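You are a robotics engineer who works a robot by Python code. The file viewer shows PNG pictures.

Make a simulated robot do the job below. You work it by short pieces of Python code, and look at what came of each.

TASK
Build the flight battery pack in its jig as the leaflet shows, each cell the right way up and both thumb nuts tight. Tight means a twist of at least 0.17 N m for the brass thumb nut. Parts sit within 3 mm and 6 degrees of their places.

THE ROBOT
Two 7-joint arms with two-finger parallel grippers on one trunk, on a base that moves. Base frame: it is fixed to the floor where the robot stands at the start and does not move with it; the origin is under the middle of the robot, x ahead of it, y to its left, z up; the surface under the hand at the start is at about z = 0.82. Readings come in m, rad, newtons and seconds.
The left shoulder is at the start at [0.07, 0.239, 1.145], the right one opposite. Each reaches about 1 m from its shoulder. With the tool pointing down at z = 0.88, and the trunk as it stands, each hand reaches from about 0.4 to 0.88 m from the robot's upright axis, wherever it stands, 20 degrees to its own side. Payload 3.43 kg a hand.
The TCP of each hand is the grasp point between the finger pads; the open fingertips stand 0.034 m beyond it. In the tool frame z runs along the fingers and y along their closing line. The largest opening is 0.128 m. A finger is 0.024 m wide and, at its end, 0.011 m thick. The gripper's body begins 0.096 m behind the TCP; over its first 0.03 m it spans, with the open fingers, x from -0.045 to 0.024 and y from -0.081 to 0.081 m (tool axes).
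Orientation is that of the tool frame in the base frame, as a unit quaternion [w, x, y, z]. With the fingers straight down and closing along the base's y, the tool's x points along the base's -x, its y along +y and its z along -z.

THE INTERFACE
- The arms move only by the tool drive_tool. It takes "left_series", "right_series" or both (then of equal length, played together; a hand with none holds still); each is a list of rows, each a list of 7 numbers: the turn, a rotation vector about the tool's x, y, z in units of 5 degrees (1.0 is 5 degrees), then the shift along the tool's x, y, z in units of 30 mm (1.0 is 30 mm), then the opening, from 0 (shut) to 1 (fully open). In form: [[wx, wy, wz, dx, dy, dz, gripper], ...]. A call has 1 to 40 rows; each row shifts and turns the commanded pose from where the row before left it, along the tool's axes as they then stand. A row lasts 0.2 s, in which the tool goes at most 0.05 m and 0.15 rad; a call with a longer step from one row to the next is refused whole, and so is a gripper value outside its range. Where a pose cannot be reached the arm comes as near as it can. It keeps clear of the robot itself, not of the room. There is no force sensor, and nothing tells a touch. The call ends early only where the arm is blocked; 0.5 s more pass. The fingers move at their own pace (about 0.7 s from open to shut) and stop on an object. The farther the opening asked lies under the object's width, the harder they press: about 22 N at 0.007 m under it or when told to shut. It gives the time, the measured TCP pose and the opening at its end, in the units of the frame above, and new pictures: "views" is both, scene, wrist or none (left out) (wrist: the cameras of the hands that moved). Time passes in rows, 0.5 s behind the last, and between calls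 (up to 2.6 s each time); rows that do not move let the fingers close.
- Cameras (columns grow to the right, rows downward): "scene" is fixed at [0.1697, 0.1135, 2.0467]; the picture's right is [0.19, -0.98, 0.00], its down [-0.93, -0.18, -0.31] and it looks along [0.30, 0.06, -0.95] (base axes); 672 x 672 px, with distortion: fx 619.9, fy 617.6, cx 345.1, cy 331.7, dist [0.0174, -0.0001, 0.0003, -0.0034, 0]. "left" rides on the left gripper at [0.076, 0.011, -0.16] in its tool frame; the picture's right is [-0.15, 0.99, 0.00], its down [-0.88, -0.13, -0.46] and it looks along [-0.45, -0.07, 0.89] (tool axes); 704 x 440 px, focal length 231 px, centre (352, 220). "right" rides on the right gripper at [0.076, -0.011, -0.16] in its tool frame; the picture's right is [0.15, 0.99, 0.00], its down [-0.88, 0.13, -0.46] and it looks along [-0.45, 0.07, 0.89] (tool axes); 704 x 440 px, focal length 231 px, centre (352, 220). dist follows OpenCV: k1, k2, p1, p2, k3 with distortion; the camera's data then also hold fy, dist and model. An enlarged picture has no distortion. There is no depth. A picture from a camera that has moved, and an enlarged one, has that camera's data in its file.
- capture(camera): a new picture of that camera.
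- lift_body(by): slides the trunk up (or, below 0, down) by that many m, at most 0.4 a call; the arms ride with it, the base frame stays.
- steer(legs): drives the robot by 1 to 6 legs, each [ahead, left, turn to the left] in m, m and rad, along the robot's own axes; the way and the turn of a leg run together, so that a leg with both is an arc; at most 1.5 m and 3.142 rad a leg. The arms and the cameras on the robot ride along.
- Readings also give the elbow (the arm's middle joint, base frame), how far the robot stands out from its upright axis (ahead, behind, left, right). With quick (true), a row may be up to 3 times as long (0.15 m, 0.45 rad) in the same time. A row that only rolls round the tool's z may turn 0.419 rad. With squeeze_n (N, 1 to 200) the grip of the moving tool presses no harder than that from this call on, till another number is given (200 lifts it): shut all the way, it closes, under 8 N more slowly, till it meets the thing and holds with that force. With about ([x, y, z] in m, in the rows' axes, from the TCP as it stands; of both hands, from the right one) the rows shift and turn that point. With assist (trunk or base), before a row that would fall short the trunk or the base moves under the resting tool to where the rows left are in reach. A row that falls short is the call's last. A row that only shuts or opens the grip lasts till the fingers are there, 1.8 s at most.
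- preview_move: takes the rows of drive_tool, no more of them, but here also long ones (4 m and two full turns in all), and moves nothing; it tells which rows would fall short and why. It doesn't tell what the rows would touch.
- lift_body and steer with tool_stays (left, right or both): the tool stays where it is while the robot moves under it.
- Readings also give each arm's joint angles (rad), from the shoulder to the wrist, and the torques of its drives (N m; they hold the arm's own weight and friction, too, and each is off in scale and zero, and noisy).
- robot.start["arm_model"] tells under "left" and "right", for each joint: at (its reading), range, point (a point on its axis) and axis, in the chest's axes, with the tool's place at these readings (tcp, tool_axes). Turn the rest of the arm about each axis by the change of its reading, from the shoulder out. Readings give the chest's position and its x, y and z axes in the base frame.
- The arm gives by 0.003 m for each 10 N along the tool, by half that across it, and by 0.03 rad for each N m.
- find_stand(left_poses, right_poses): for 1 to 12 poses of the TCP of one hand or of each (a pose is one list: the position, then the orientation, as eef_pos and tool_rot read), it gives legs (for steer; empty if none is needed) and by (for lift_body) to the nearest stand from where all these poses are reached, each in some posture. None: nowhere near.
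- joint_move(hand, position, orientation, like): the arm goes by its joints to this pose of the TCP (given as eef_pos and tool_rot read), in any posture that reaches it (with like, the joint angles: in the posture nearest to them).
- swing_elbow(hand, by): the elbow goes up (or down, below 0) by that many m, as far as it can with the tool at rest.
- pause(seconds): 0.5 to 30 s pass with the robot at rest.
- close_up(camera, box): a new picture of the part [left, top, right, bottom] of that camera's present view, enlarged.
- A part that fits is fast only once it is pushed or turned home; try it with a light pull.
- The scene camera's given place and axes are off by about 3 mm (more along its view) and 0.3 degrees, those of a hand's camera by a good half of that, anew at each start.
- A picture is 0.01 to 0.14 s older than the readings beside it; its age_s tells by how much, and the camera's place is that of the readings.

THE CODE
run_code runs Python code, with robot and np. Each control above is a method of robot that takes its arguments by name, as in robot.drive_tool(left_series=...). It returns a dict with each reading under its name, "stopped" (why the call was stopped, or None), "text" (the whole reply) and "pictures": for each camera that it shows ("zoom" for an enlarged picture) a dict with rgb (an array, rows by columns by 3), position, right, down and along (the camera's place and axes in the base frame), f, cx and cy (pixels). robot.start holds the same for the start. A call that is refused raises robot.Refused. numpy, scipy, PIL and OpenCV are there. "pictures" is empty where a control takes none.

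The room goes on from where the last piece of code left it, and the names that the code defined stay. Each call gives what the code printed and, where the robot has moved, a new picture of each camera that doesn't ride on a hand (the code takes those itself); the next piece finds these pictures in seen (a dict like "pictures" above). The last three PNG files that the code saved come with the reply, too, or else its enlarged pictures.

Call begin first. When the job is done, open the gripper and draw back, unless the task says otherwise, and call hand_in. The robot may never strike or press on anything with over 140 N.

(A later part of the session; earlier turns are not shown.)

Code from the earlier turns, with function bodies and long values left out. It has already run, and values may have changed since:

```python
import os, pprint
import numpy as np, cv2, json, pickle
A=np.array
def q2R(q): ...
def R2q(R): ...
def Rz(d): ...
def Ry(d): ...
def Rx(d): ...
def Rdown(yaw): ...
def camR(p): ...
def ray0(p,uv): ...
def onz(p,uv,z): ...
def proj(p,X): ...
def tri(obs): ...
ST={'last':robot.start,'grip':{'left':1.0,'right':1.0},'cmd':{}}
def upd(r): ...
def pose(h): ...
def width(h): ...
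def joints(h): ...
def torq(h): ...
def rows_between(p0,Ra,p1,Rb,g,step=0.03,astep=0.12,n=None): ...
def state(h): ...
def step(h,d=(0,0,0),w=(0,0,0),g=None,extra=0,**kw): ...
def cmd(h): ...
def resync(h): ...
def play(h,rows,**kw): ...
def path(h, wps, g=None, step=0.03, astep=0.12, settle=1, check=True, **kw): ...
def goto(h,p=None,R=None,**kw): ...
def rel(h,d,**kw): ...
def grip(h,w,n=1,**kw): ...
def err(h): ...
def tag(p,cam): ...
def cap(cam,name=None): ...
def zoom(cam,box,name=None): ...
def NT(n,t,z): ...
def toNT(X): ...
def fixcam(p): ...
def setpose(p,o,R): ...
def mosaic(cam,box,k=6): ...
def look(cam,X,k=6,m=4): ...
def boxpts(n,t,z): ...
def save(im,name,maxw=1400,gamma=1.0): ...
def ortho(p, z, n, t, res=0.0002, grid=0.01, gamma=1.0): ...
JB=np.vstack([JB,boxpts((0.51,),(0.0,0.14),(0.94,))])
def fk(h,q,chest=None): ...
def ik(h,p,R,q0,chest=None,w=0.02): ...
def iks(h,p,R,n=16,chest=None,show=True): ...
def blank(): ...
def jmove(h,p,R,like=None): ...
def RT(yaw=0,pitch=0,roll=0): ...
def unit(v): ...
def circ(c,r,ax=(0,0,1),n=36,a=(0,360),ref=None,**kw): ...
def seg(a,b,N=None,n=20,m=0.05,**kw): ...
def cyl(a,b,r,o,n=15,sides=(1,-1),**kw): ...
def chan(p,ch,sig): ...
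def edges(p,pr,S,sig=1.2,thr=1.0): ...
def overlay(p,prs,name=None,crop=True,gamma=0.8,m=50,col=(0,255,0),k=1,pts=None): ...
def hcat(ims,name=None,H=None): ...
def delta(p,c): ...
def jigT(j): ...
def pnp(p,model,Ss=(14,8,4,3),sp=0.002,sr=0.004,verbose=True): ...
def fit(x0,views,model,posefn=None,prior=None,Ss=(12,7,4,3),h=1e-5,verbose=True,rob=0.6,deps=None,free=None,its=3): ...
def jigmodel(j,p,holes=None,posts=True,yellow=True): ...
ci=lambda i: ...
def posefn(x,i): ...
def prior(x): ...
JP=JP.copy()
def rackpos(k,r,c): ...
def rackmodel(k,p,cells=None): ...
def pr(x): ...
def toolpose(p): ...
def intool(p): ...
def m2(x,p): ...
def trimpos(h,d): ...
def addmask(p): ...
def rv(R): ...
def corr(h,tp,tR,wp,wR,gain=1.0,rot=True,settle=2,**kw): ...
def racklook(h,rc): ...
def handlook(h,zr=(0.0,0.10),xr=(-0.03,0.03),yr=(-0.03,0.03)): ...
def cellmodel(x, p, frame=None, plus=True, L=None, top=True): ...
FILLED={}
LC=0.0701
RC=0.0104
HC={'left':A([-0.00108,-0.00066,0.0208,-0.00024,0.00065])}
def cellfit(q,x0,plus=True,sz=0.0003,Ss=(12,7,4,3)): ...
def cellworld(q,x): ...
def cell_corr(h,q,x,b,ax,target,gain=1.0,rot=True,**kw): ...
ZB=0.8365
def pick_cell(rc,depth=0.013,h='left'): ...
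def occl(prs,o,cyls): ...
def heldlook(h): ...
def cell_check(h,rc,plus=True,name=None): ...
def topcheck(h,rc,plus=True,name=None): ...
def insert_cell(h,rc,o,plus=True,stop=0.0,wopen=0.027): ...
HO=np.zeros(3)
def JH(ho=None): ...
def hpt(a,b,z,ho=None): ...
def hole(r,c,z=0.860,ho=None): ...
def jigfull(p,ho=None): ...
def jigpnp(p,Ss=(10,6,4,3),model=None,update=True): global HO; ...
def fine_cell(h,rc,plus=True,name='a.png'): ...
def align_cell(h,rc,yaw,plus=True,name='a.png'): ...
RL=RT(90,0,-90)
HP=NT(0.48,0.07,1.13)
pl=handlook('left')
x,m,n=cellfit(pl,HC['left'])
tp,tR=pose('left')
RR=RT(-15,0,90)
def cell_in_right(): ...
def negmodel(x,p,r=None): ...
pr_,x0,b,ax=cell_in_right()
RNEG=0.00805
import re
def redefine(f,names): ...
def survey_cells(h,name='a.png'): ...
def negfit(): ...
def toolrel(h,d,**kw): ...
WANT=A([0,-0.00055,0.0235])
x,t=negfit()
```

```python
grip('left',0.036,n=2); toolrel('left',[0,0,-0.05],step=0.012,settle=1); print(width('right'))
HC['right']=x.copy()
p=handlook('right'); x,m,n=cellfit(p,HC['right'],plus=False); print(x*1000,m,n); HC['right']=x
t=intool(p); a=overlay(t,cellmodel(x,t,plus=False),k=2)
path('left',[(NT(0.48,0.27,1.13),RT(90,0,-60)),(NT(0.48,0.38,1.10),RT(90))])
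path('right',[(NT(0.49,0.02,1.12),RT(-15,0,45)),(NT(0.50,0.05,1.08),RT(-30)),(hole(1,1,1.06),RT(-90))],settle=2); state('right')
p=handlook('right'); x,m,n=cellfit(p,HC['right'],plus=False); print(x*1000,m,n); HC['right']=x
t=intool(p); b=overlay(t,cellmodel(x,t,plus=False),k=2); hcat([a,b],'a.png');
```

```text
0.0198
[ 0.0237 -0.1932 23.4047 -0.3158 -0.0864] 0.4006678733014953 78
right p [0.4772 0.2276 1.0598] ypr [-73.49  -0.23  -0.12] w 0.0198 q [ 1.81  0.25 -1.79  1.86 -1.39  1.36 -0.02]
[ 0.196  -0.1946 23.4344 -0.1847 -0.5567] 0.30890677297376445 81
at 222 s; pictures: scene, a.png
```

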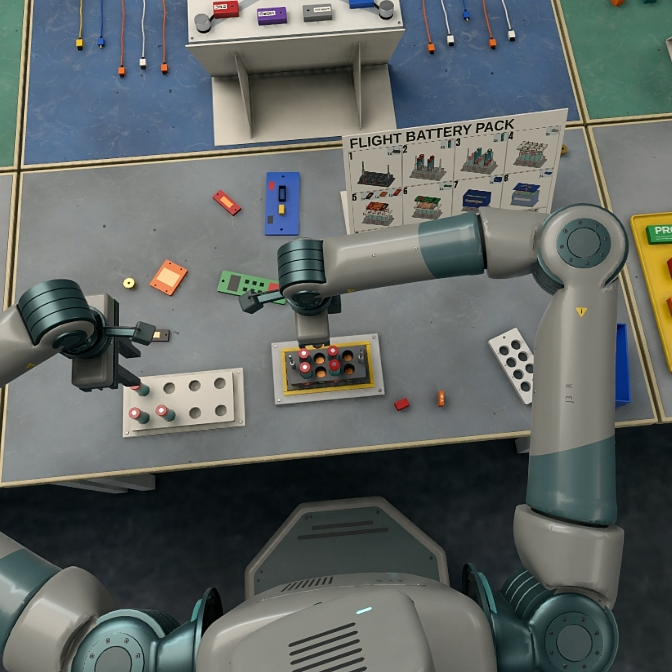

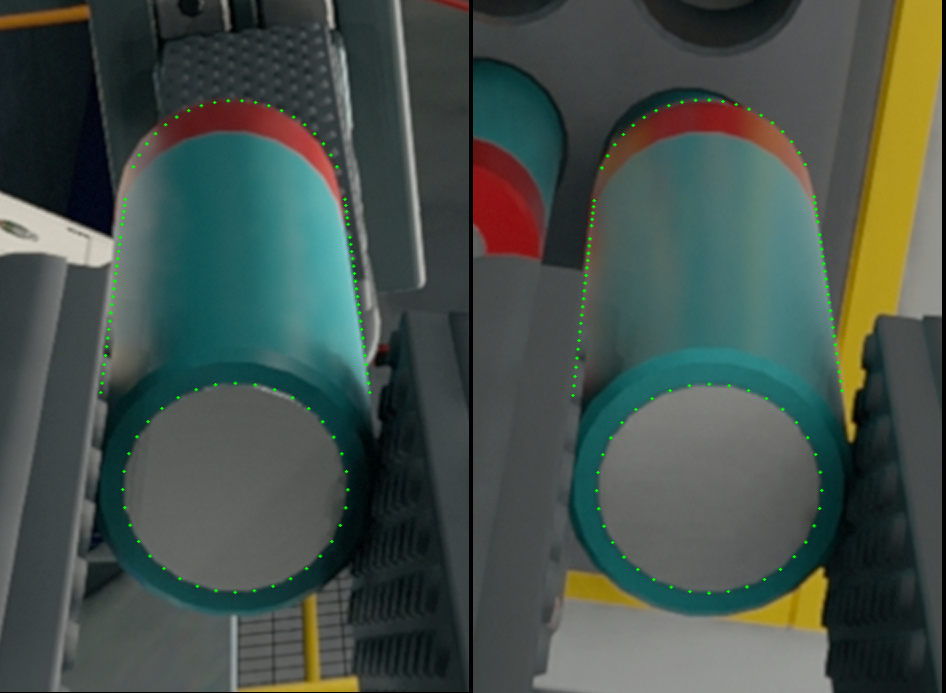

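```python
def cell_check(h,rc,plus=True,name=None,frozen=False):
    q=heldlook(h)
    if frozen:
        x0=HC[h]; t=intool(q)
        y=fit(x0[:3],[t],lambda x,p:[circ(x,RNEG,(0,0,1),n=36,ch='teal',pol=1,thr=2)],prior=lambda x:(x-x0[:3])/A([0.002,0.002,0.0003]),Ss=(10,5,3),verbose=False)
        x=x0.copy(); m=np.median(np.abs(fit.res[0])); n=len(fit.res[0]); assert np.abs(y-x0[:3]).max()<0.0005,(y-x0[:3])
    else: x,m,n=cellfit(q,HC[h],plus)
    b,ax=cellworld(q,x); e=toNT(b-hole(*rc))
    print('bottom-hole mm',np.round(e*1000,2),'tilt deg',np.round(np.degrees(toNT(ax)[:2]),2),'inhand',np.round(x*1000,2),'fit %.2f/%d jig %.2f/%d'%(m,n,q['med'],q['n']),'err',np.round(toNT(err(h)[0]),1),'HO',np.round(HO*1000,2))
    if name: overlay(q,jigfull(q)+cellmodel(x,q,toolpose(q),plus),name,m=30)
    assert m<0.7 and q['med']<0.6 and np.abs(q['dx'][:3]).max()<0.003
    return q,x,b,ax
def fine_cell(h,rc,plus=True,name='a.png'):
    for i in range(6):
        o=cell_check(h,rc,plus,name,frozen=not plus); e=toNT(o[2]-hole(*rc)); tl=np.degrees(np.abs(toNT(o[3])[:2]).max())
        if np.linalg.norm(e[:2])<0.00065 and tl<0.6: HC[h]=o[1].copy(); return o
        cell_corr(h,*o,hole(*rc,0.864),gain=0.65,rot=tl>0.45)
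    raise RuntimeError('no convergence')
def align_cell(h,rc,yaw,plus=True,name='a.png'):
    x=HC[h]; R=RT(yaw); off=R@(x[:3]+A([x[3],x[4],LC]))
    path(h,[(hole(*rc,1.06),R),(hole(*rc,0.925)-off,R)],settle=2)
    o=cell_check(h,rc,plus,'b.png',frozen=not plus); cell_corr(h,*o,hole(*rc,0.866),step=0.015)
    return fine_cell(h,rc,plus,name)
HC['right']=A([0.1,-0.19,23.42,-0.25,-0.3])/1000
o=align_cell('right',(1,1),-90,plus=False)
```

```text
bottom-hole mm [-0.57 -1.45 64.46] tilt deg [-0.37 -0.38] inhand [ 0.1  -0.19 23.42 -0.25 -0.3 ] fit 0.15/36 jig 0.19/176 err [-0.8 -1.4 -1.4] HO [ 0.5  -0.41 -0.47]
bottom-hole mm [0.49 0.49 6.81] tilt deg [0.19 0.04] inhand [ 0.1  -0.19 23.42 -0.25 -0.3 ] fit 0.21/36 jig 0.25/156 err [-1.3 -0.2  0.4] HO [ 0.41 -0.37 -1.01]
bottom-hole mm [0.46 0.34 4.49] tilt deg [0.11 0.06] inhand [ 0.1  -0.19 23.42 -0.25 -0.3 ] fit 0.19/36 jig 0.27/157 err [-0.  -1.6 -0.8] HO [ 0.46 -0.45 -1.42]
at 225 s; pictures: scene, b.png, a.png
```

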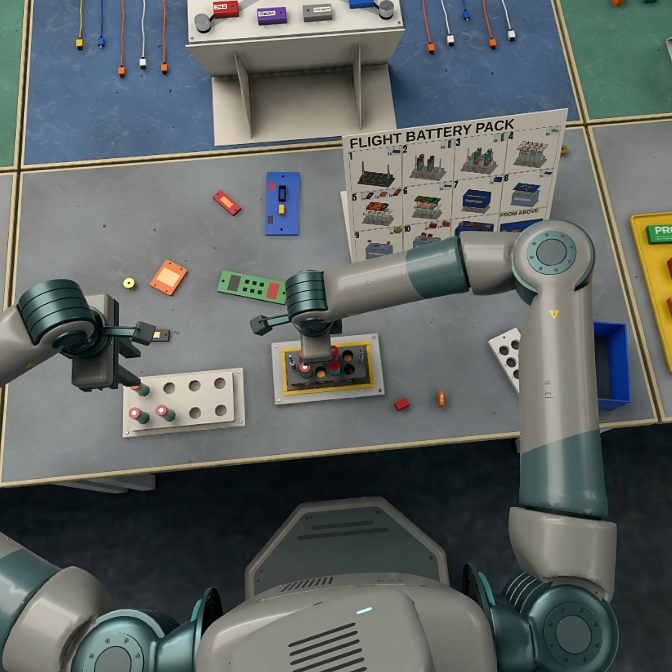

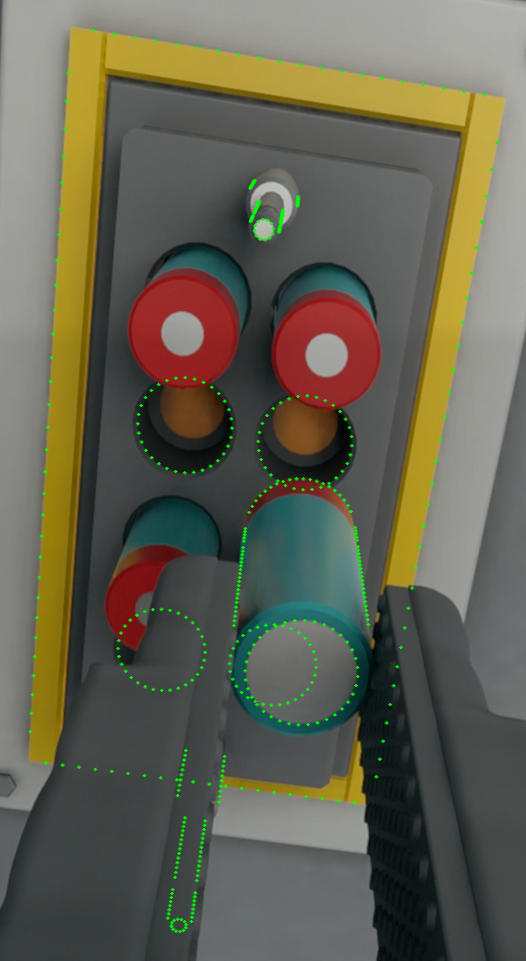

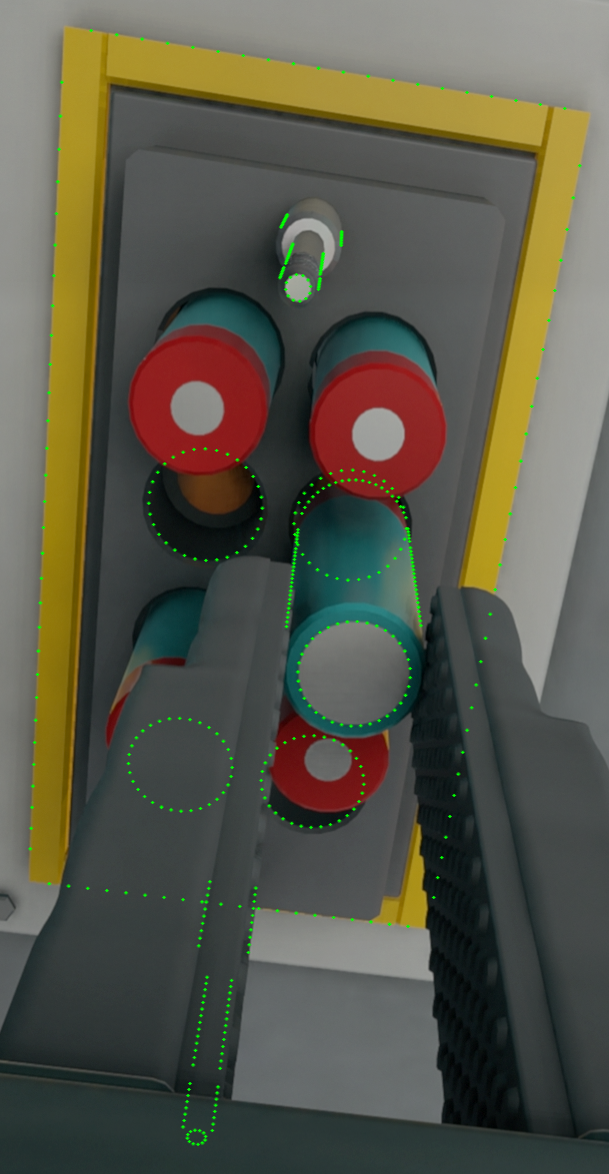

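```python
insert_cell('right',(1,1),o,plus=False,stop=-0.0015)
goto('right',NT(0.50,0.06,1.03),RT(-45),settle=2); q,_=survey_cells('right')
```

```text
top-hole mm [-0.07  0.69 18.31] slip [-0.01 -0.01  0.32] err [-0.6  0.3 -0.8] w 0.0198 tq [27.65  0.77  9.01 -0.11 -0.3  -0.17  0.08]
top-hole mm [-0.33 -0.1  -0.72] slip [-0.01 -0.02  0.29] err [-0.4 -1.3  3. ] w 0.0198 tq [25.67 -0.49  7.19  0.8   0.06 -0.1  -0.01]
(1, 2) + [-0.24  0.58  0.01] 24
(0, 2) + [0.25 0.32 0.01] 24
(1, 0) + [-0.15  0.2   0.01] 24
(0, 0) + [0.26 0.13 0.01] 24
(1, 1) - [-0.47 -0.07 -0.  ] 30
HO [ 0.5619 -0.4942 -1.0618]
at 233 s; pictures: scene, a.png
```

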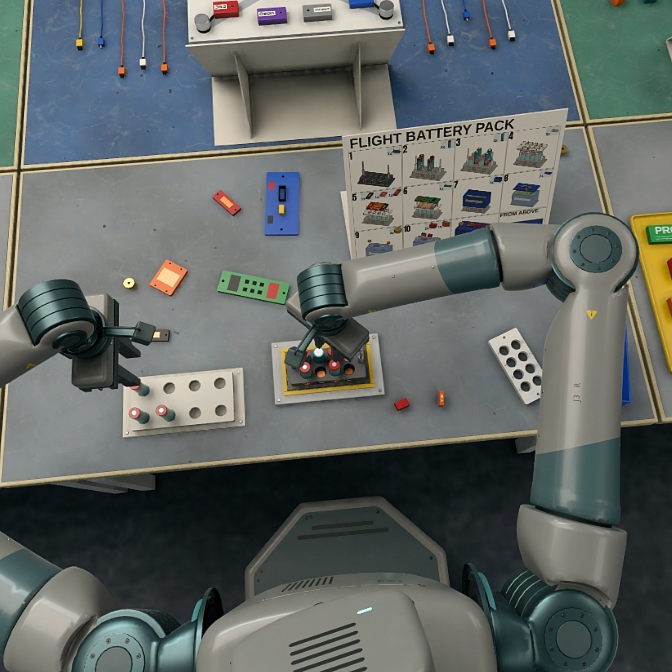

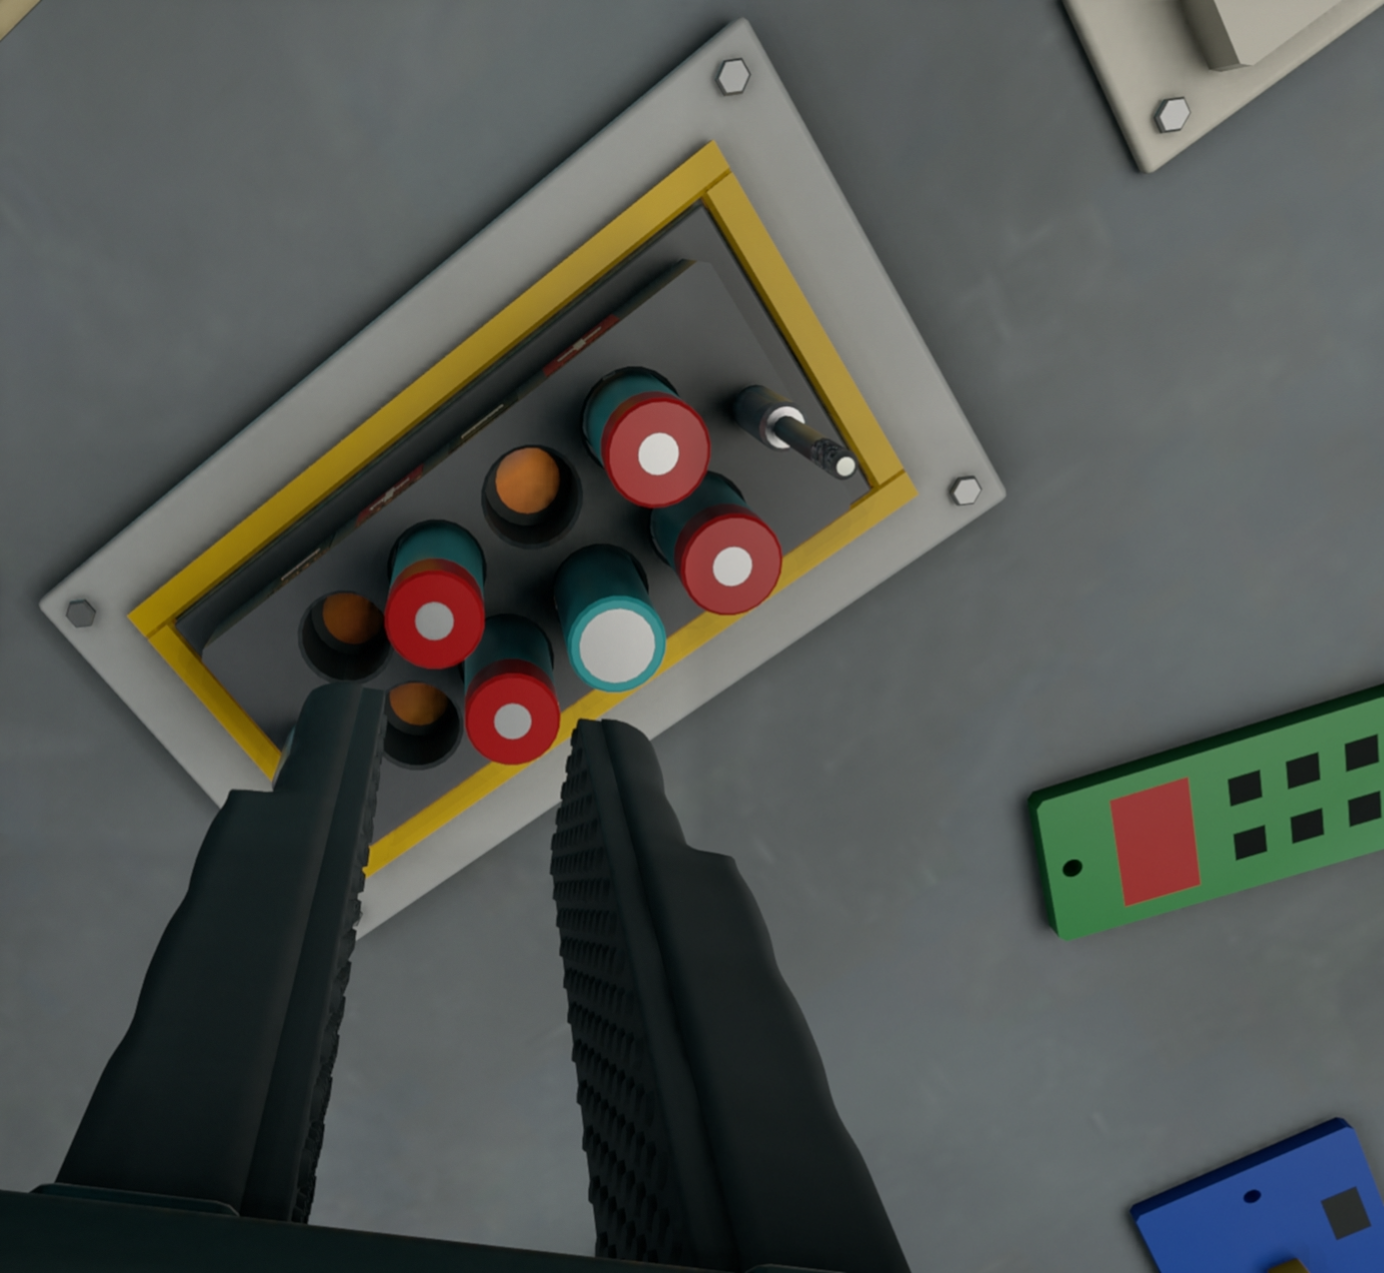

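```python
WANT=A([0,-0.0002,0.0238])
def flip_cell(rc):
    grip('right',0.040)
    path('right',[(NT(0.49,-0.02,1.10),RT(-15)),(HP-NT(0,0.16,0),RT(-15,0,45)),(HP-NT(0,0.16,0),RR)])
    pick_cell(rc,depth=0.022)
    path('left',[(NT(0.48,0.25,1.13),RT(90,0,-45)),(HP+NT(0,0.047,0),RL)],settle=2)
    print('elbows',toNT(ST['last']['left_elbow']),toNT(ST['last']['right_elbow']))
    pr,x0,b,ax=cell_in_right()
    toolrel('right',x0[:3]-A([0,0,0.046]),settle=2)
    x,t=negfit(); toolrel('right',x[:3]-WANT,step=0.008,settle=2)
    for i in range(5):
        x,t=negfit(); e=x[:3]-WANT
        if abs(e[0])<0.0012 and abs(e[1])<0.0006 and abs(e[2])<0.0008: break
        toolrel('right',e*0.7,settle=2)
    else: raise RuntimeError('handover not lined up')
    grip('right',0,n=2); assert 0.0185<width('right')<0.021,width('right')
    x,t=negfit()
    grip('left',0.036,n=2); toolrel('left',[0,0,-0.05],step=0.012,settle=1); assert 0.0185<width('right')<0.021
    p=handlook('right'); x1,m,n=cellfit(p,x,plus=False); print('level',np.round(x1*1000,2),m,n)
    t=intool(p); a=overlay(t,cellmodel(x1,t,plus=False),k=2)
    path('left',[(NT(0.48,0.27,1.13),RT(90,0,-60)),(NT(0.48,0.38,1.10),RT(90))])
    path('right',[(NT(0.49,0.02,1.12),RT(-15,0,45)),(NT(0.50,0.0,1.08),RT(-30)),(NT(0.50,-0.03,1.06),RT(-90))],settle=2)
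    p=handlook('right'); x2,m,n=cellfit(p,x1,plus=False); print('down',np.round(x2*1000,2),m,n)
    t=intool(p); b=overlay(t,cellmodel(x2,t,plus=False),k=2); hcat([a,b],'c.png')
    assert np.abs(x2-x1).max()<0.0012
    HC['right']=(x1+x2)/2
flip_cell((0,1))
o=align_cell('right',(1,3),-90,plus=False)
```

```text
pick [-2.82 -1.78 38.02] [-0.32  0.    0.15] 0.13
pick [-0.9  -0.56 40.95] [0.14 0.03 0.11] 0.16
pick [ 0.84  0.52 13.29] 0.23
pick [ 0.56 -0.1  11.73] 0.22
in hand [-0.01 -0.67 11.67 -0.59  0.21] 0.0816080948341905 59 0.0197
elbows [0.2804 0.6151 1.0486] [ 0.2238 -0.553   1.1485]
neg [ 0.29 -1.55 50.22  0.02 -0.28] [ 0.04 -1.88 49.71  0.14  0.44] 0.56
neg [ 0.53  0.94 22.29  0.05  0.1 ] [-0.56  1.8  21.91  0.17  0.61] 0.35
neg [ 1.2   1.42 23.05  0.1   0.11] [-0.01  0.36 22.53  0.17  0.59] 0.44
neg [ 1.08 -0.99 25.43  0.13 -0.04] [-0.49 -0.72 24.67  0.19  0.74] 0.71
neg [ 1.52 -0.8  23.35 -0.02 -0.05] [ 0.31 -0.27 22.77  0.05  0.42] 0.47
neg [-0.14  1.23 22.98  0.02  0.15] [-0.14 -0.12 22.88  0.17  0.63] 0.41
Traceback (most recent call last):
  File "code45", line 28, in <module>
    flip_cell((0,1))
    ~~~~~~~~~^^^^^^^
  File "code45", line 16, in flip_cell
    else: raise RuntimeError('handover not lined up')
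          ^^^^^^^^^^^^^^^^^^^^^^^^^^^^^^^^^^^^^^^^^^^
RuntimeError: handover not lined up
at 258 s; pictures: scene, 1039_zoom.png, 1041_zoom.png, 1042_zoom.png
```

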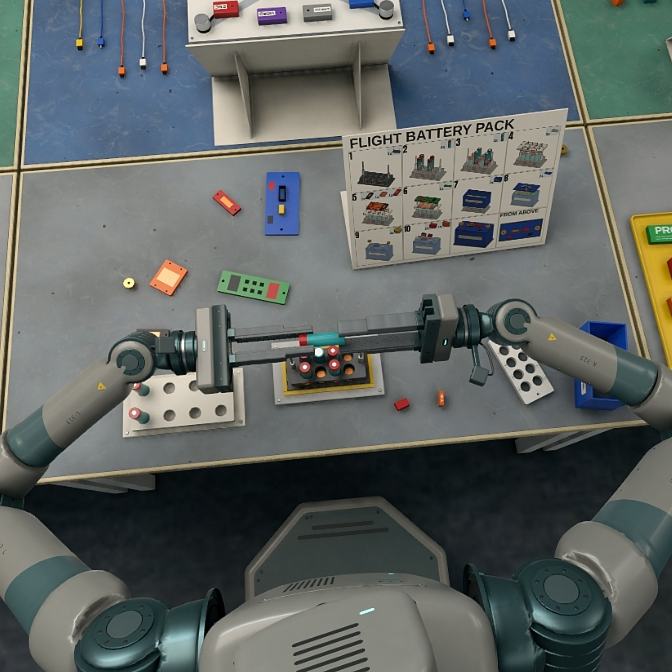

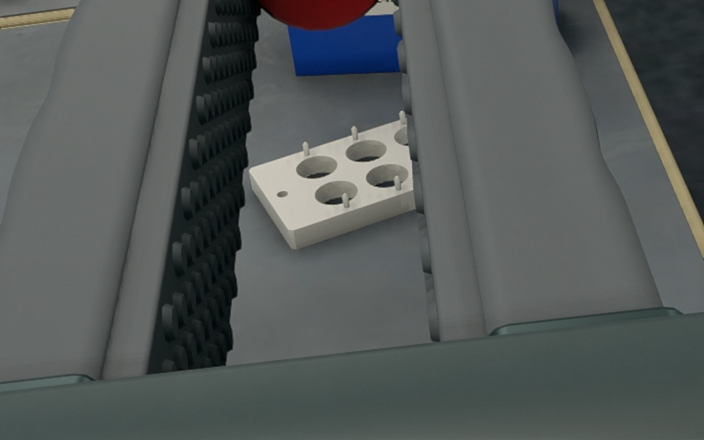

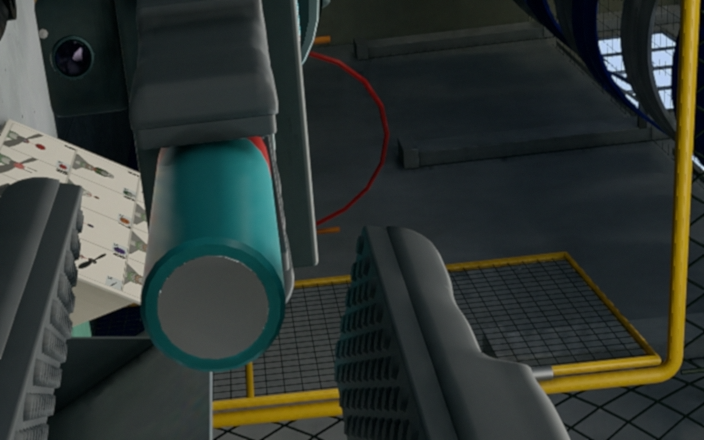

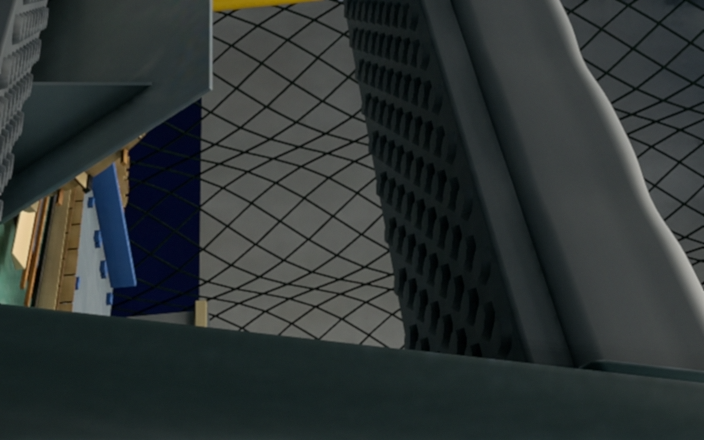

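```python
def flip_a(rc):
    grip('right',0.040)
    path('right',[(NT(0.49,-0.02,1.10),RT(-15)),(HP-NT(0,0.16,0),RT(-15,0,45)),(HP-NT(0,0.16,0),RR)])
    pick_cell(rc,depth=0.022)
    path('left',[(NT(0.48,0.25,1.13),RT(90,0,-45)),(HP+NT(0,0.047,0),RL)],settle=2)
    print('elbows',toNT(ST['last']['left_elbow']),toNT(ST['last']['right_elbow']))
    pr,x0,b,ax=cell_in_right()
    toolrel('right',x0[:3]-A([0,0,0.046]),settle=2)
    x,t=negfit(); toolrel('right',(x[:3]-WANT)*0.93,step=0.008,settle=2)
def flip_b():
    for i in range(6):
        x,t=negfit(); e=x[:3]-WANT
        if abs(e[0])<0.0012 and abs(e[1])<0.0006 and -0.0013<e[2]<0.0008: break
        toolrel('right',e*0.6,settle=2)
    else: raise RuntimeError('handover not lined up')
    grip('right',0,n=2); assert 0.0185<width('right')<0.021,width('right')
    x,t=negfit()
    grip('left',0.036,n=2); toolrel('left',[0,0,-0.05],step=0.012,settle=1); assert 0.0185<width('right')<0.021
    p=handlook('right'); x1,m,n=cellfit(p,x,plus=False); print('level',np.round(x1*1000,2),m,n)
    t=intool(p); a=overlay(t,cellmodel(x1,t,plus=False),k=2)
    path('left',[(NT(0.48,0.27,1.13),RT(90,0,-60)),(NT(0.48,0.38,1.10),RT(90))])
    path('right',[(NT(0.49,0.02,1.12),RT(-15,0,45)),(NT(0.50,0.0,1.08),RT(-30)),(NT(0.50,-0.03,1.06),RT(-90))],settle=2)
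    p=handlook('right'); x2,m,n=cellfit(p,x1,plus=False); print('down',np.round(x2*1000,2),m,n)
    t=intool(p); b=overlay(t,cellmodel(x2,t,plus=False),k=2); hcat([a,b],'c.png')
    HC['right']=(x1+x2)/2
    assert np.abs(x2-x1).max()<0.0012
flip_b()
o=align_cell('right',(1,3),-90,plus=False)
```

```text
neg [ 1.97 -0.21 25.63  0.12 -0.09] [-0.41 -0.23 24.87  0.22  0.59] 0.55
neg [ 1.32  0.37 24.41  0.13  0.06] [ 0.06 -0.39 23.74  0.2   0.67] 0.43
neg [ 0.08 -1.41 24.37  1.29  1.69] [-0.1  -0.2  23.94  1.13  1.44] 0.44
level [ 0.01 -0.18 23.85  0.08 -0.02] 0.24468568564660623 76
down [ 0.25 -0.17 23.76 -0.08 -0.34] 0.16748838459588636 79
bottom-hole mm [ 1.38  0.77 65.62] tilt deg [0.07 0.04] inhand [ 0.13 -0.17 23.8  -0.   -0.18] fit 0.16/36 jig 0.20/218 err [ 0.4  2.  -0.9] HO [ 0.43 -0.49 -0.05]
bottom-hole mm [-0.23 -1.36  6.08] tilt deg [0.   0.02] inhand [ 0.13 -0.17 23.8  -0.   -0.18] fit 0.20/36 jig 0.22/200 err [ 1.2 -0.9  0. ] HO [ 0.45 -0.43 -0.13]
bottom-hole mm [-0.13 -0.45  4.67] tilt deg [0.   0.04] inhand [ 0.13 -0.17 23.8  -0.   -0.18] fit 0.15/36 jig 0.19/199 err [0.3 0.7 0.2] HO [ 0.46 -0.48 -0.42]
at 276 s; pictures: scene, c.png, b.png, a.png
```

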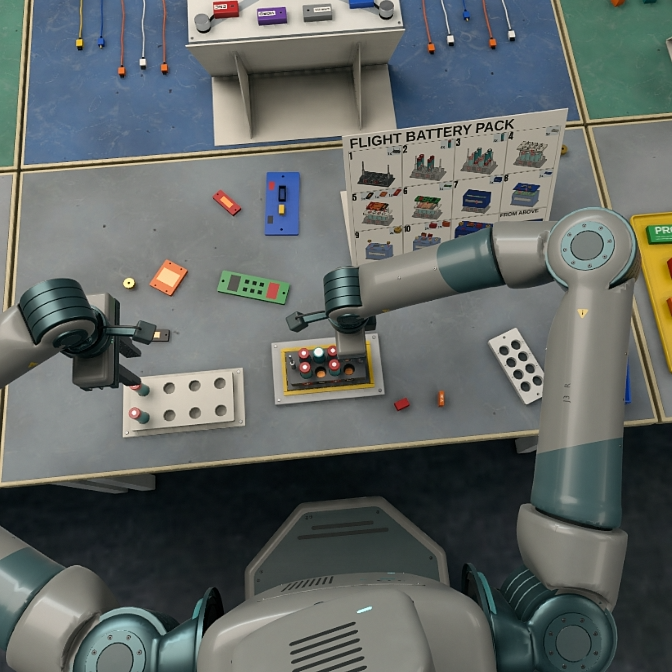

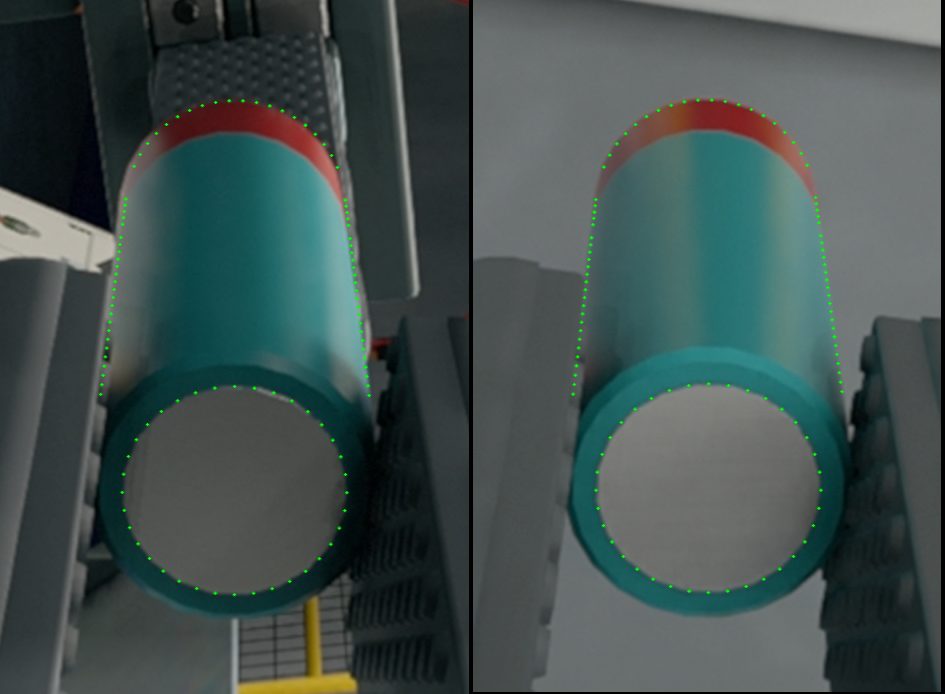

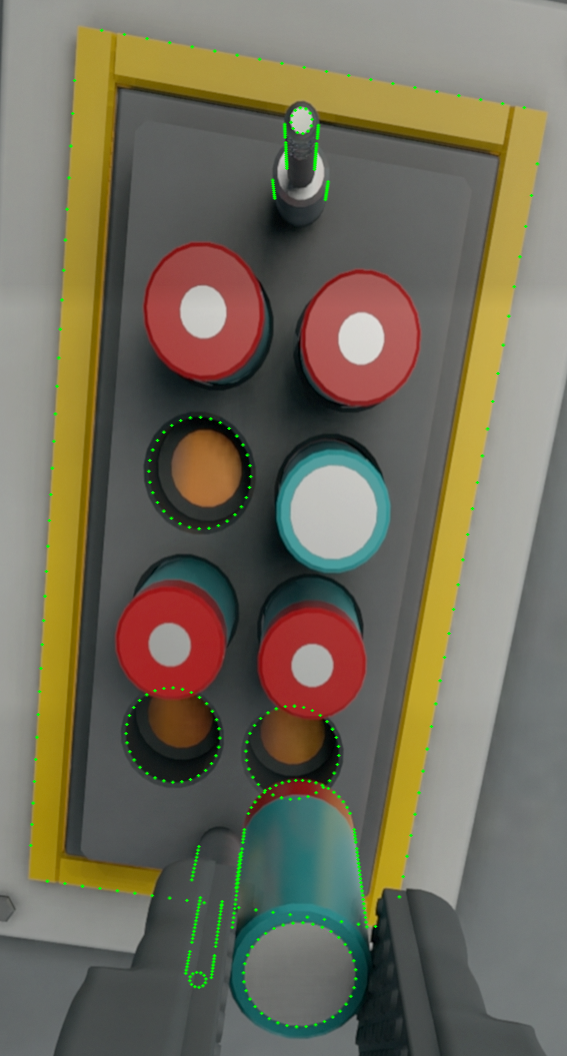

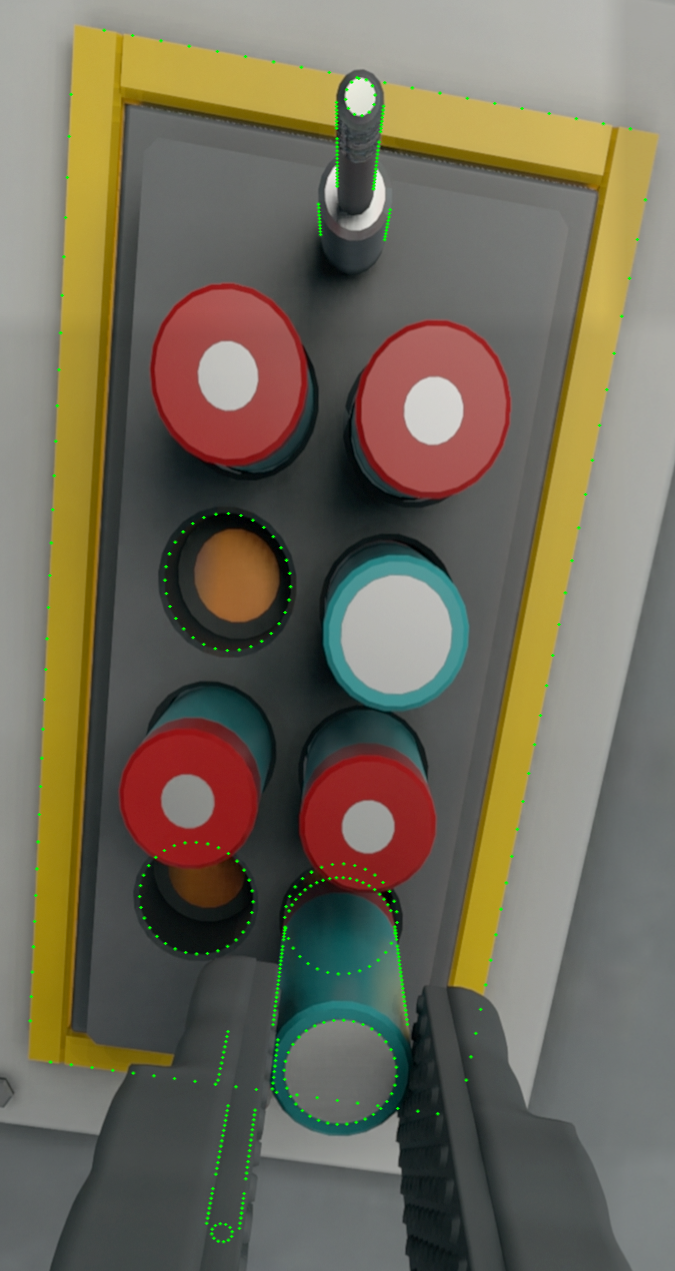

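```python
insert_cell('right',(1,3),o,plus=False,stop=-0.0003)
flip_a((1,0)); flip_b()
o=align_cell('right',(0,1),-90,plus=False)
blank(); os.utime('a.png')
```

```text
top-hole mm [ 0.1  -0.41 16.36] slip [0.07 0.   0.03] err [ 0.4  0.2 -0.1] w 0.0197 tq [27.61 -0.02  8.12 -0.76 -0.19 -0.19  0.11]
top-hole mm [0.28 0.26 0.72] slip [ 0.08 -0.    0.  ] err [1.3 0.9 0.3] w 0.0197 tq [27.32 -0.12  7.49 -0.25 -0.15 -0.22  0.09]
pick [-3.07 -1.09 37.95] [-0.28  0.06  0.09] 0.24
pick [ 0.47 -0.64 42.23] [0.28 0.12 0.17] 0.17
pick [ 0.82  0.16 11.42] 0.19
pick [ 0.59 -0.42 12.02] 0.22
in hand [ 0.64 -0.57  9.9  -0.77  0.54] 0.3336119305571672 57 0.0198
elbows [0.2806 0.614  1.0442] [ 0.2314 -0.555   1.1636]
neg [-1.96 -2.21 48.6   0.1   0.11] [-3.06 -3.67 48.02  0.1   0.63] 0.94
Traceback (most recent call last):
  File "code47", line 3, in <module>
    flip_a((1,0)); flip_b()
    ~~~~~~^^^^^^^
  File "code46", line 10, in flip_a
    x,t=negfit(); toolrel('right',(x[:3]-WANT)*0.93,step=0.008,settle=2)
        ~~~~~~^^
  File "code41", line 22, in negfit
    m=np.median(np.abs(fit.res[0])); print('neg',np.round(x0*1000,2),np.round(x*1000,2),'%.2f'%m); assert m<0.8 and np.abs(x-x0).max()<0.004
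                                                                                                          ^^^^^^^^^^^^^^^^^^^^^^^^^^^^^^^^^^
AssertionError
at 302 s; pictures: scene, 1195_zoom.png, 1197_zoom.png, 1198_zoom.png
```

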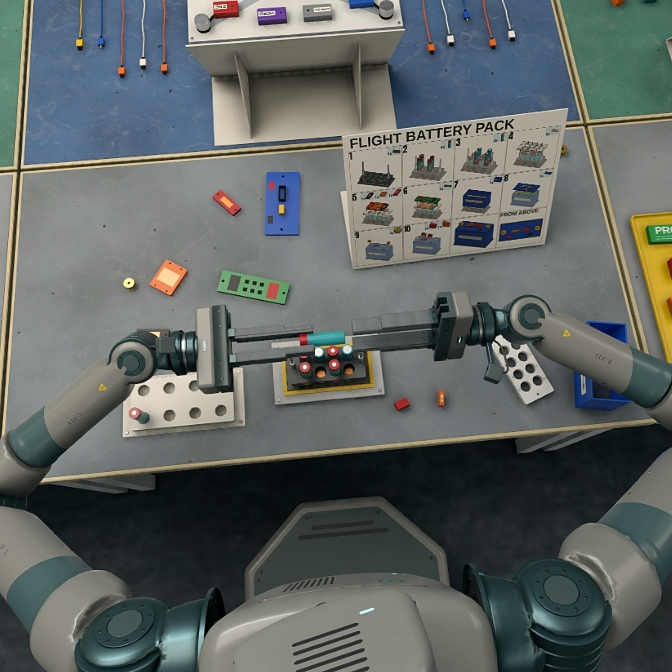

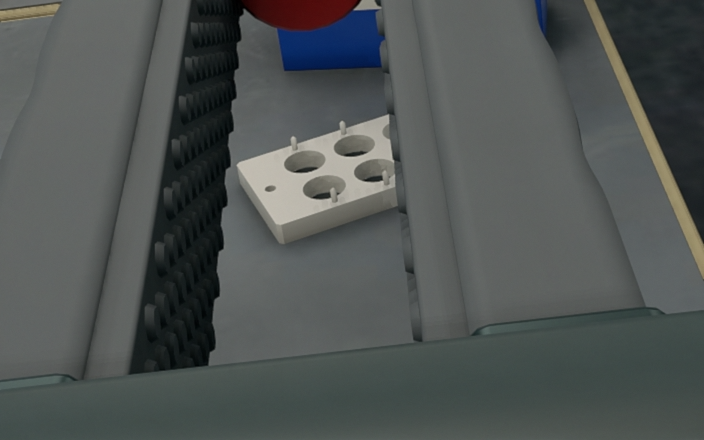

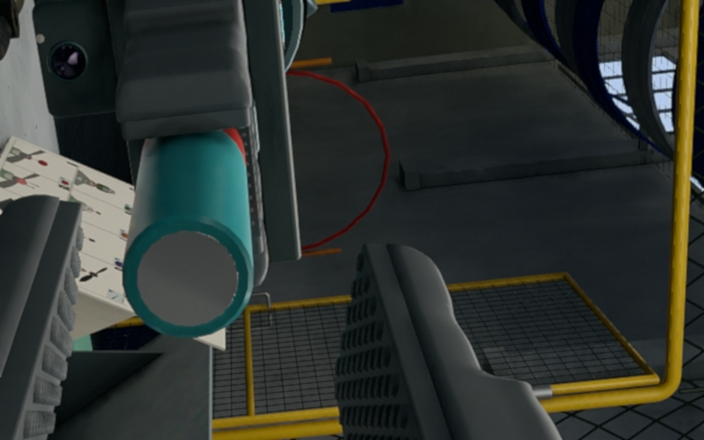

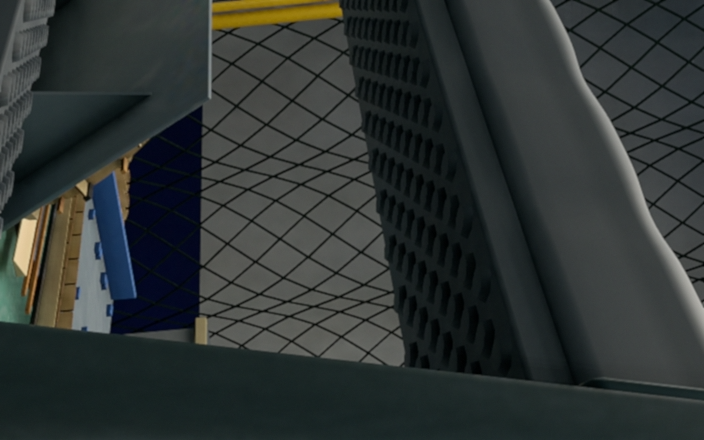

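```python
p=handlook('left')
for z in (0.0099,0.012):
    x0=HC['left'].copy(); x0[2]=z; print(cellfit(p,x0,sz=0.001))
HC['left'][2]=0.012
def negmodel(x,p,r=None):
    return [circ(A(x[:3]),RNEG,unit([x[3],x[4],LC]),n=48,ch='teal',pol=1,thr=2)]
x,t=negfit(); overlay(t,negmodel(x,t),'a.png',k=2,m=120)
toolrel('right',(x[:3]-WANT)*0.93,step=0.008,settle=2)
flip_b()
o=align_cell('right',(0,1),-90,plus=False)
```

```text
(array([ 0.0006, -0.0005,  0.0102, -0.0005,  0.0002]), np.float64(0.23197517173078677), 51)
(array([-0.    , -0.0006,  0.0117, -0.0002,  0.0002]), np.float64(0.30776363086352615), 51)
neg [-2.2  -2.6  46.58 -0.01 -0.33] [-2.36 -3.91 45.98 -0.08 -0.35] 0.26
neg [-1.42  2.75 23.64 -0.05  0.04] [-0.19  0.55 23.9  -0.04  0.02] 0.14
neg [-1.28  2.68 23.54 -0.    0.06] [-0.12  0.54 23.78  0.    0.04] 0.17
neg [-0.02  0.61 23.89  0.08 -0.06] [-0.19 -0.58 23.85  0.06 -0.07] 0.22
neg [-0.92 -0.9  24.05  0.94  1.41] [-0.18 -0.24 23.75  0.83  1.37] 0.28
level [-0.16 -0.22 23.72 -0.1   0.25] 0.38645510641261727 79
down [ 0.04 -0.23 23.76 -0.22 -0.35] 0.18578593369938184 80
bottom-hole mm [ 1.81 -0.64 65.84] tilt deg [ 0.12 -0.49] inhand [-0.06 -0.22 23.74 -0.16 -0.05] fit 0.16/36 jig 0.21/221 err [ 0.3 -0.3 -0. ] HO [ 0.46 -0.35 -0.16]
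bottom-hole mm [1.42 0.16 5.54] tilt deg [0.07 0.33] inhand [-0.06 -0.22 23.74 -0.16 -0.05] fit 0.14/36 jig 0.28/169 err [ 2.4 -0.9  1.3] HO [ 0.38 -0.37 -0.68]
bottom-hole mm [-0.96 -0.4   5.38] tilt deg [0.   0.36] inhand [-0.06 -0.22 23.74 -0.16 -0.05] fit 0.12/36 jig 0.23/175 err [ 2.1 -1.6  2.1] HO [ 0.51 -0.37  0.22]
bottom-hole mm [-1.16 -0.61  4.46] tilt deg [-0.03  0.32] inhand [-0.06 -0.22 23.74 -0.16 -0.05] fit 0.13/36 jig 0.17/122 err [ 0.7 -0.7  1.1] HO [ 0.92  0.05 -7.87]
bottom-hole mm [ 0.14 -0.2   4.19] tilt deg [-0.04  0.39] inhand [-0.06 -0.22 23.74 -0.16 -0.05] fit 0.10/36 jig 0.21/115 err [ 1.8 -1.6  0.9] HO [ 0.81  0.37 -5.4 ]
at 323 s; pictures: scene, c.png, b.png, a.png
```

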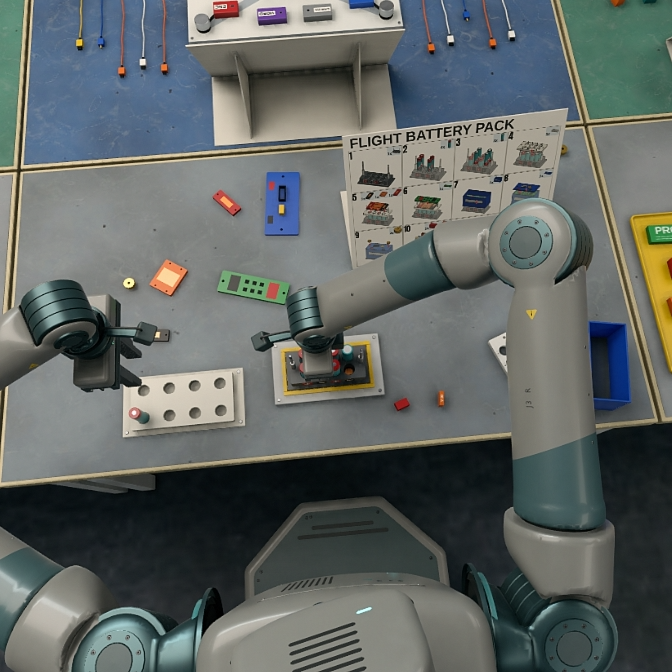

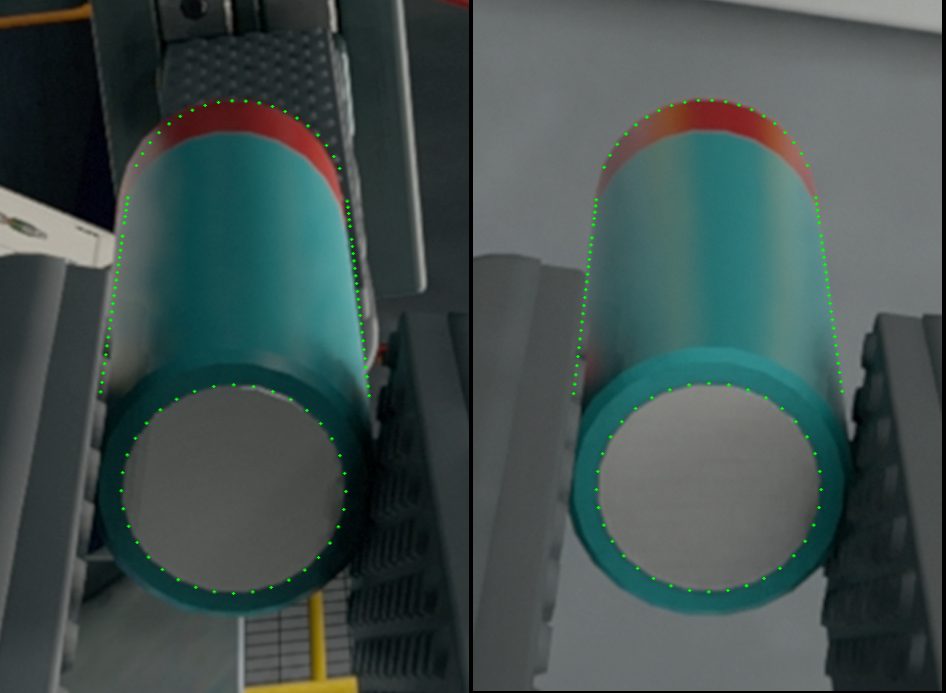

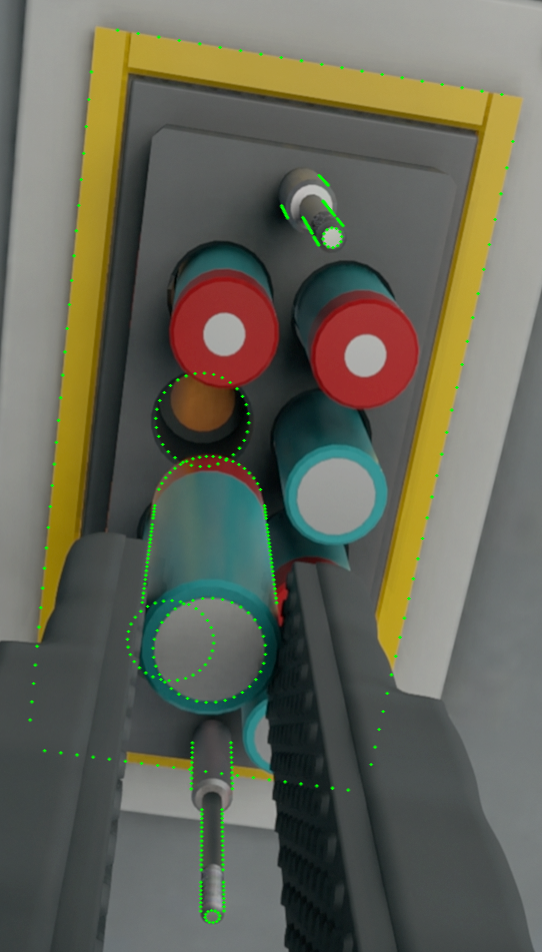

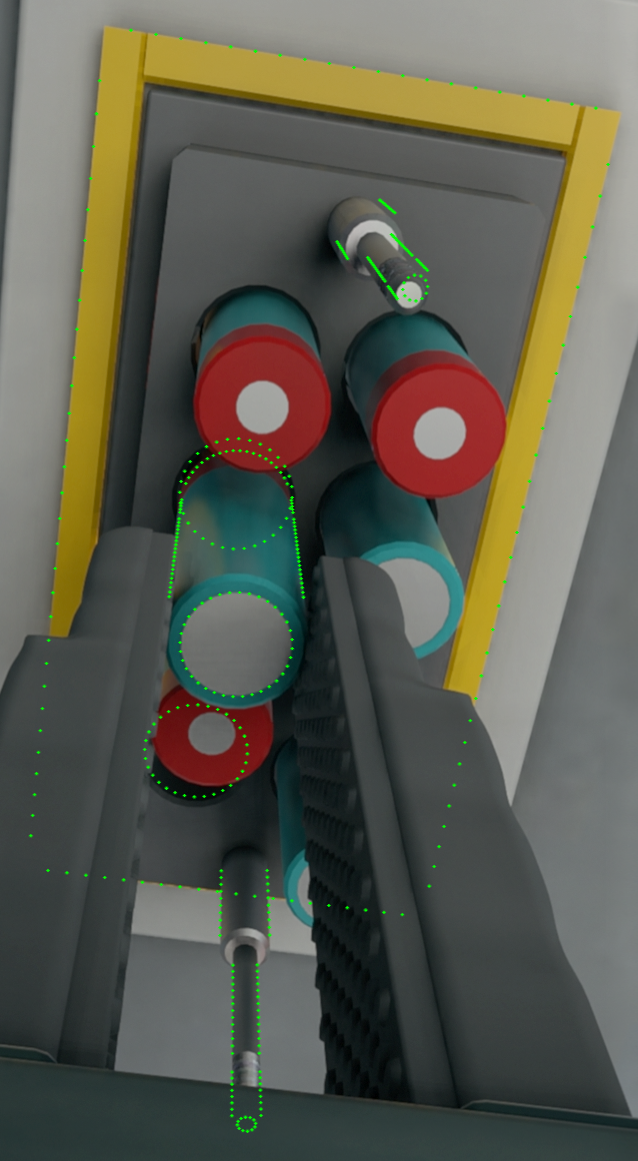

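```python
HO=A([0.47,-0.42,-0.4])/1000
CT={rc:hole(*rc,ZB+LC)+NT(*(A(d)/1000),0) for rc,d in {(1,2):(-0.28,0.5),(0,2):(0.2,0.3),(1,0):(-0.17,0.15),(0,0):(0.22,0.1),(1,1):(-0.45,-0.07),(1,3):(0,0)}.items()}
def discs():
    return [circ(CT[rc],0.00405,n=20,ch='red',pol=1,thr=4) if FILLED[rc]=='+' else circ(CT[rc],RNEG,n=20,ch='teal',pol=1,thr=2) for rc in CT]
def jigfull(p,ho=None):
    out=jigmodel(JH(ho),p,holes={(r,c) for r in range(2) for c in range(4)}-set(FILLED),yellow=False)+jigmodel(JP,p,holes=set(),posts=False)
    cy=[(hole(*rc),0.0118,0.86,0.908) for rc in FILLED]; hd=[p['held']] if p.get('held') is not None else []
    return occl(out,p['position'],cy+hd)+occl(discs(),p['position'],hd)
def coarse(p,ho=None):
    hd=[p['held']] if p.get('held') is not None else []
    return jigmodel(JP,p,holes=set(),posts=False)+occl(discs(),p['position'],hd)
def jigpnp(p,Ss=(5,4,3),model=None,cmodel=None,update=True):
    global HO
    h0=HO.copy(); model=model or jigfull; cmodel=cmodel or coarse
    c=fit(np.zeros(6),[p],lambda x,q:cmodel(q),lambda x,i:delta(p,x[:6]),lambda x:np.r_[x[:3]/0.0008,x[3:6]/0.0007]*0.5,Ss=(16,10,6),verbose=False)
    x=fit(np.r_[c,h0],[p],lambda x,q:model(q,x[6:]),lambda x,i:delta(p,x[:6]),lambda x:np.r_[x[:3]/0.0008,x[3:6]/0.0007,(x[6:]-h0)/A([0.00015,0.00015,0.002])]*0.5,Ss=Ss,verbose=False)
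    q=fit.views[0]; q['dx']=x[:6]; q['ho']=x[6:]; q['med']=np.median(np.abs(fit.res[0])); q['n']=len(fit.res[0]); q['sd']=fit.sd
    if update and q['med']<0.5: HO=x[6:].copy()
    return q
o=fine_cell('right',(0,1),plus=False)
```

```text
bottom-hole mm [0.51 0.79 4.38] tilt deg [0.05 0.42] inhand [-0.06 -0.22 23.74 -0.16 -0.05] fit 0.13/36 jig 0.29/221 err [ 1.8 -1.6  0.9] HO [ 0.39 -0.6   0.53]
bottom-hole mm [ 0.4  -0.03  4.21] tilt deg [0.07 0.43] inhand [-0.06 -0.22 23.74 -0.16 -0.05] fit 0.13/36 jig 0.30/224 err [ 2.  -0.6  1.3] HO [ 0.35 -0.56 -0.08]
at 324 s; pictures: scene, a.png
```

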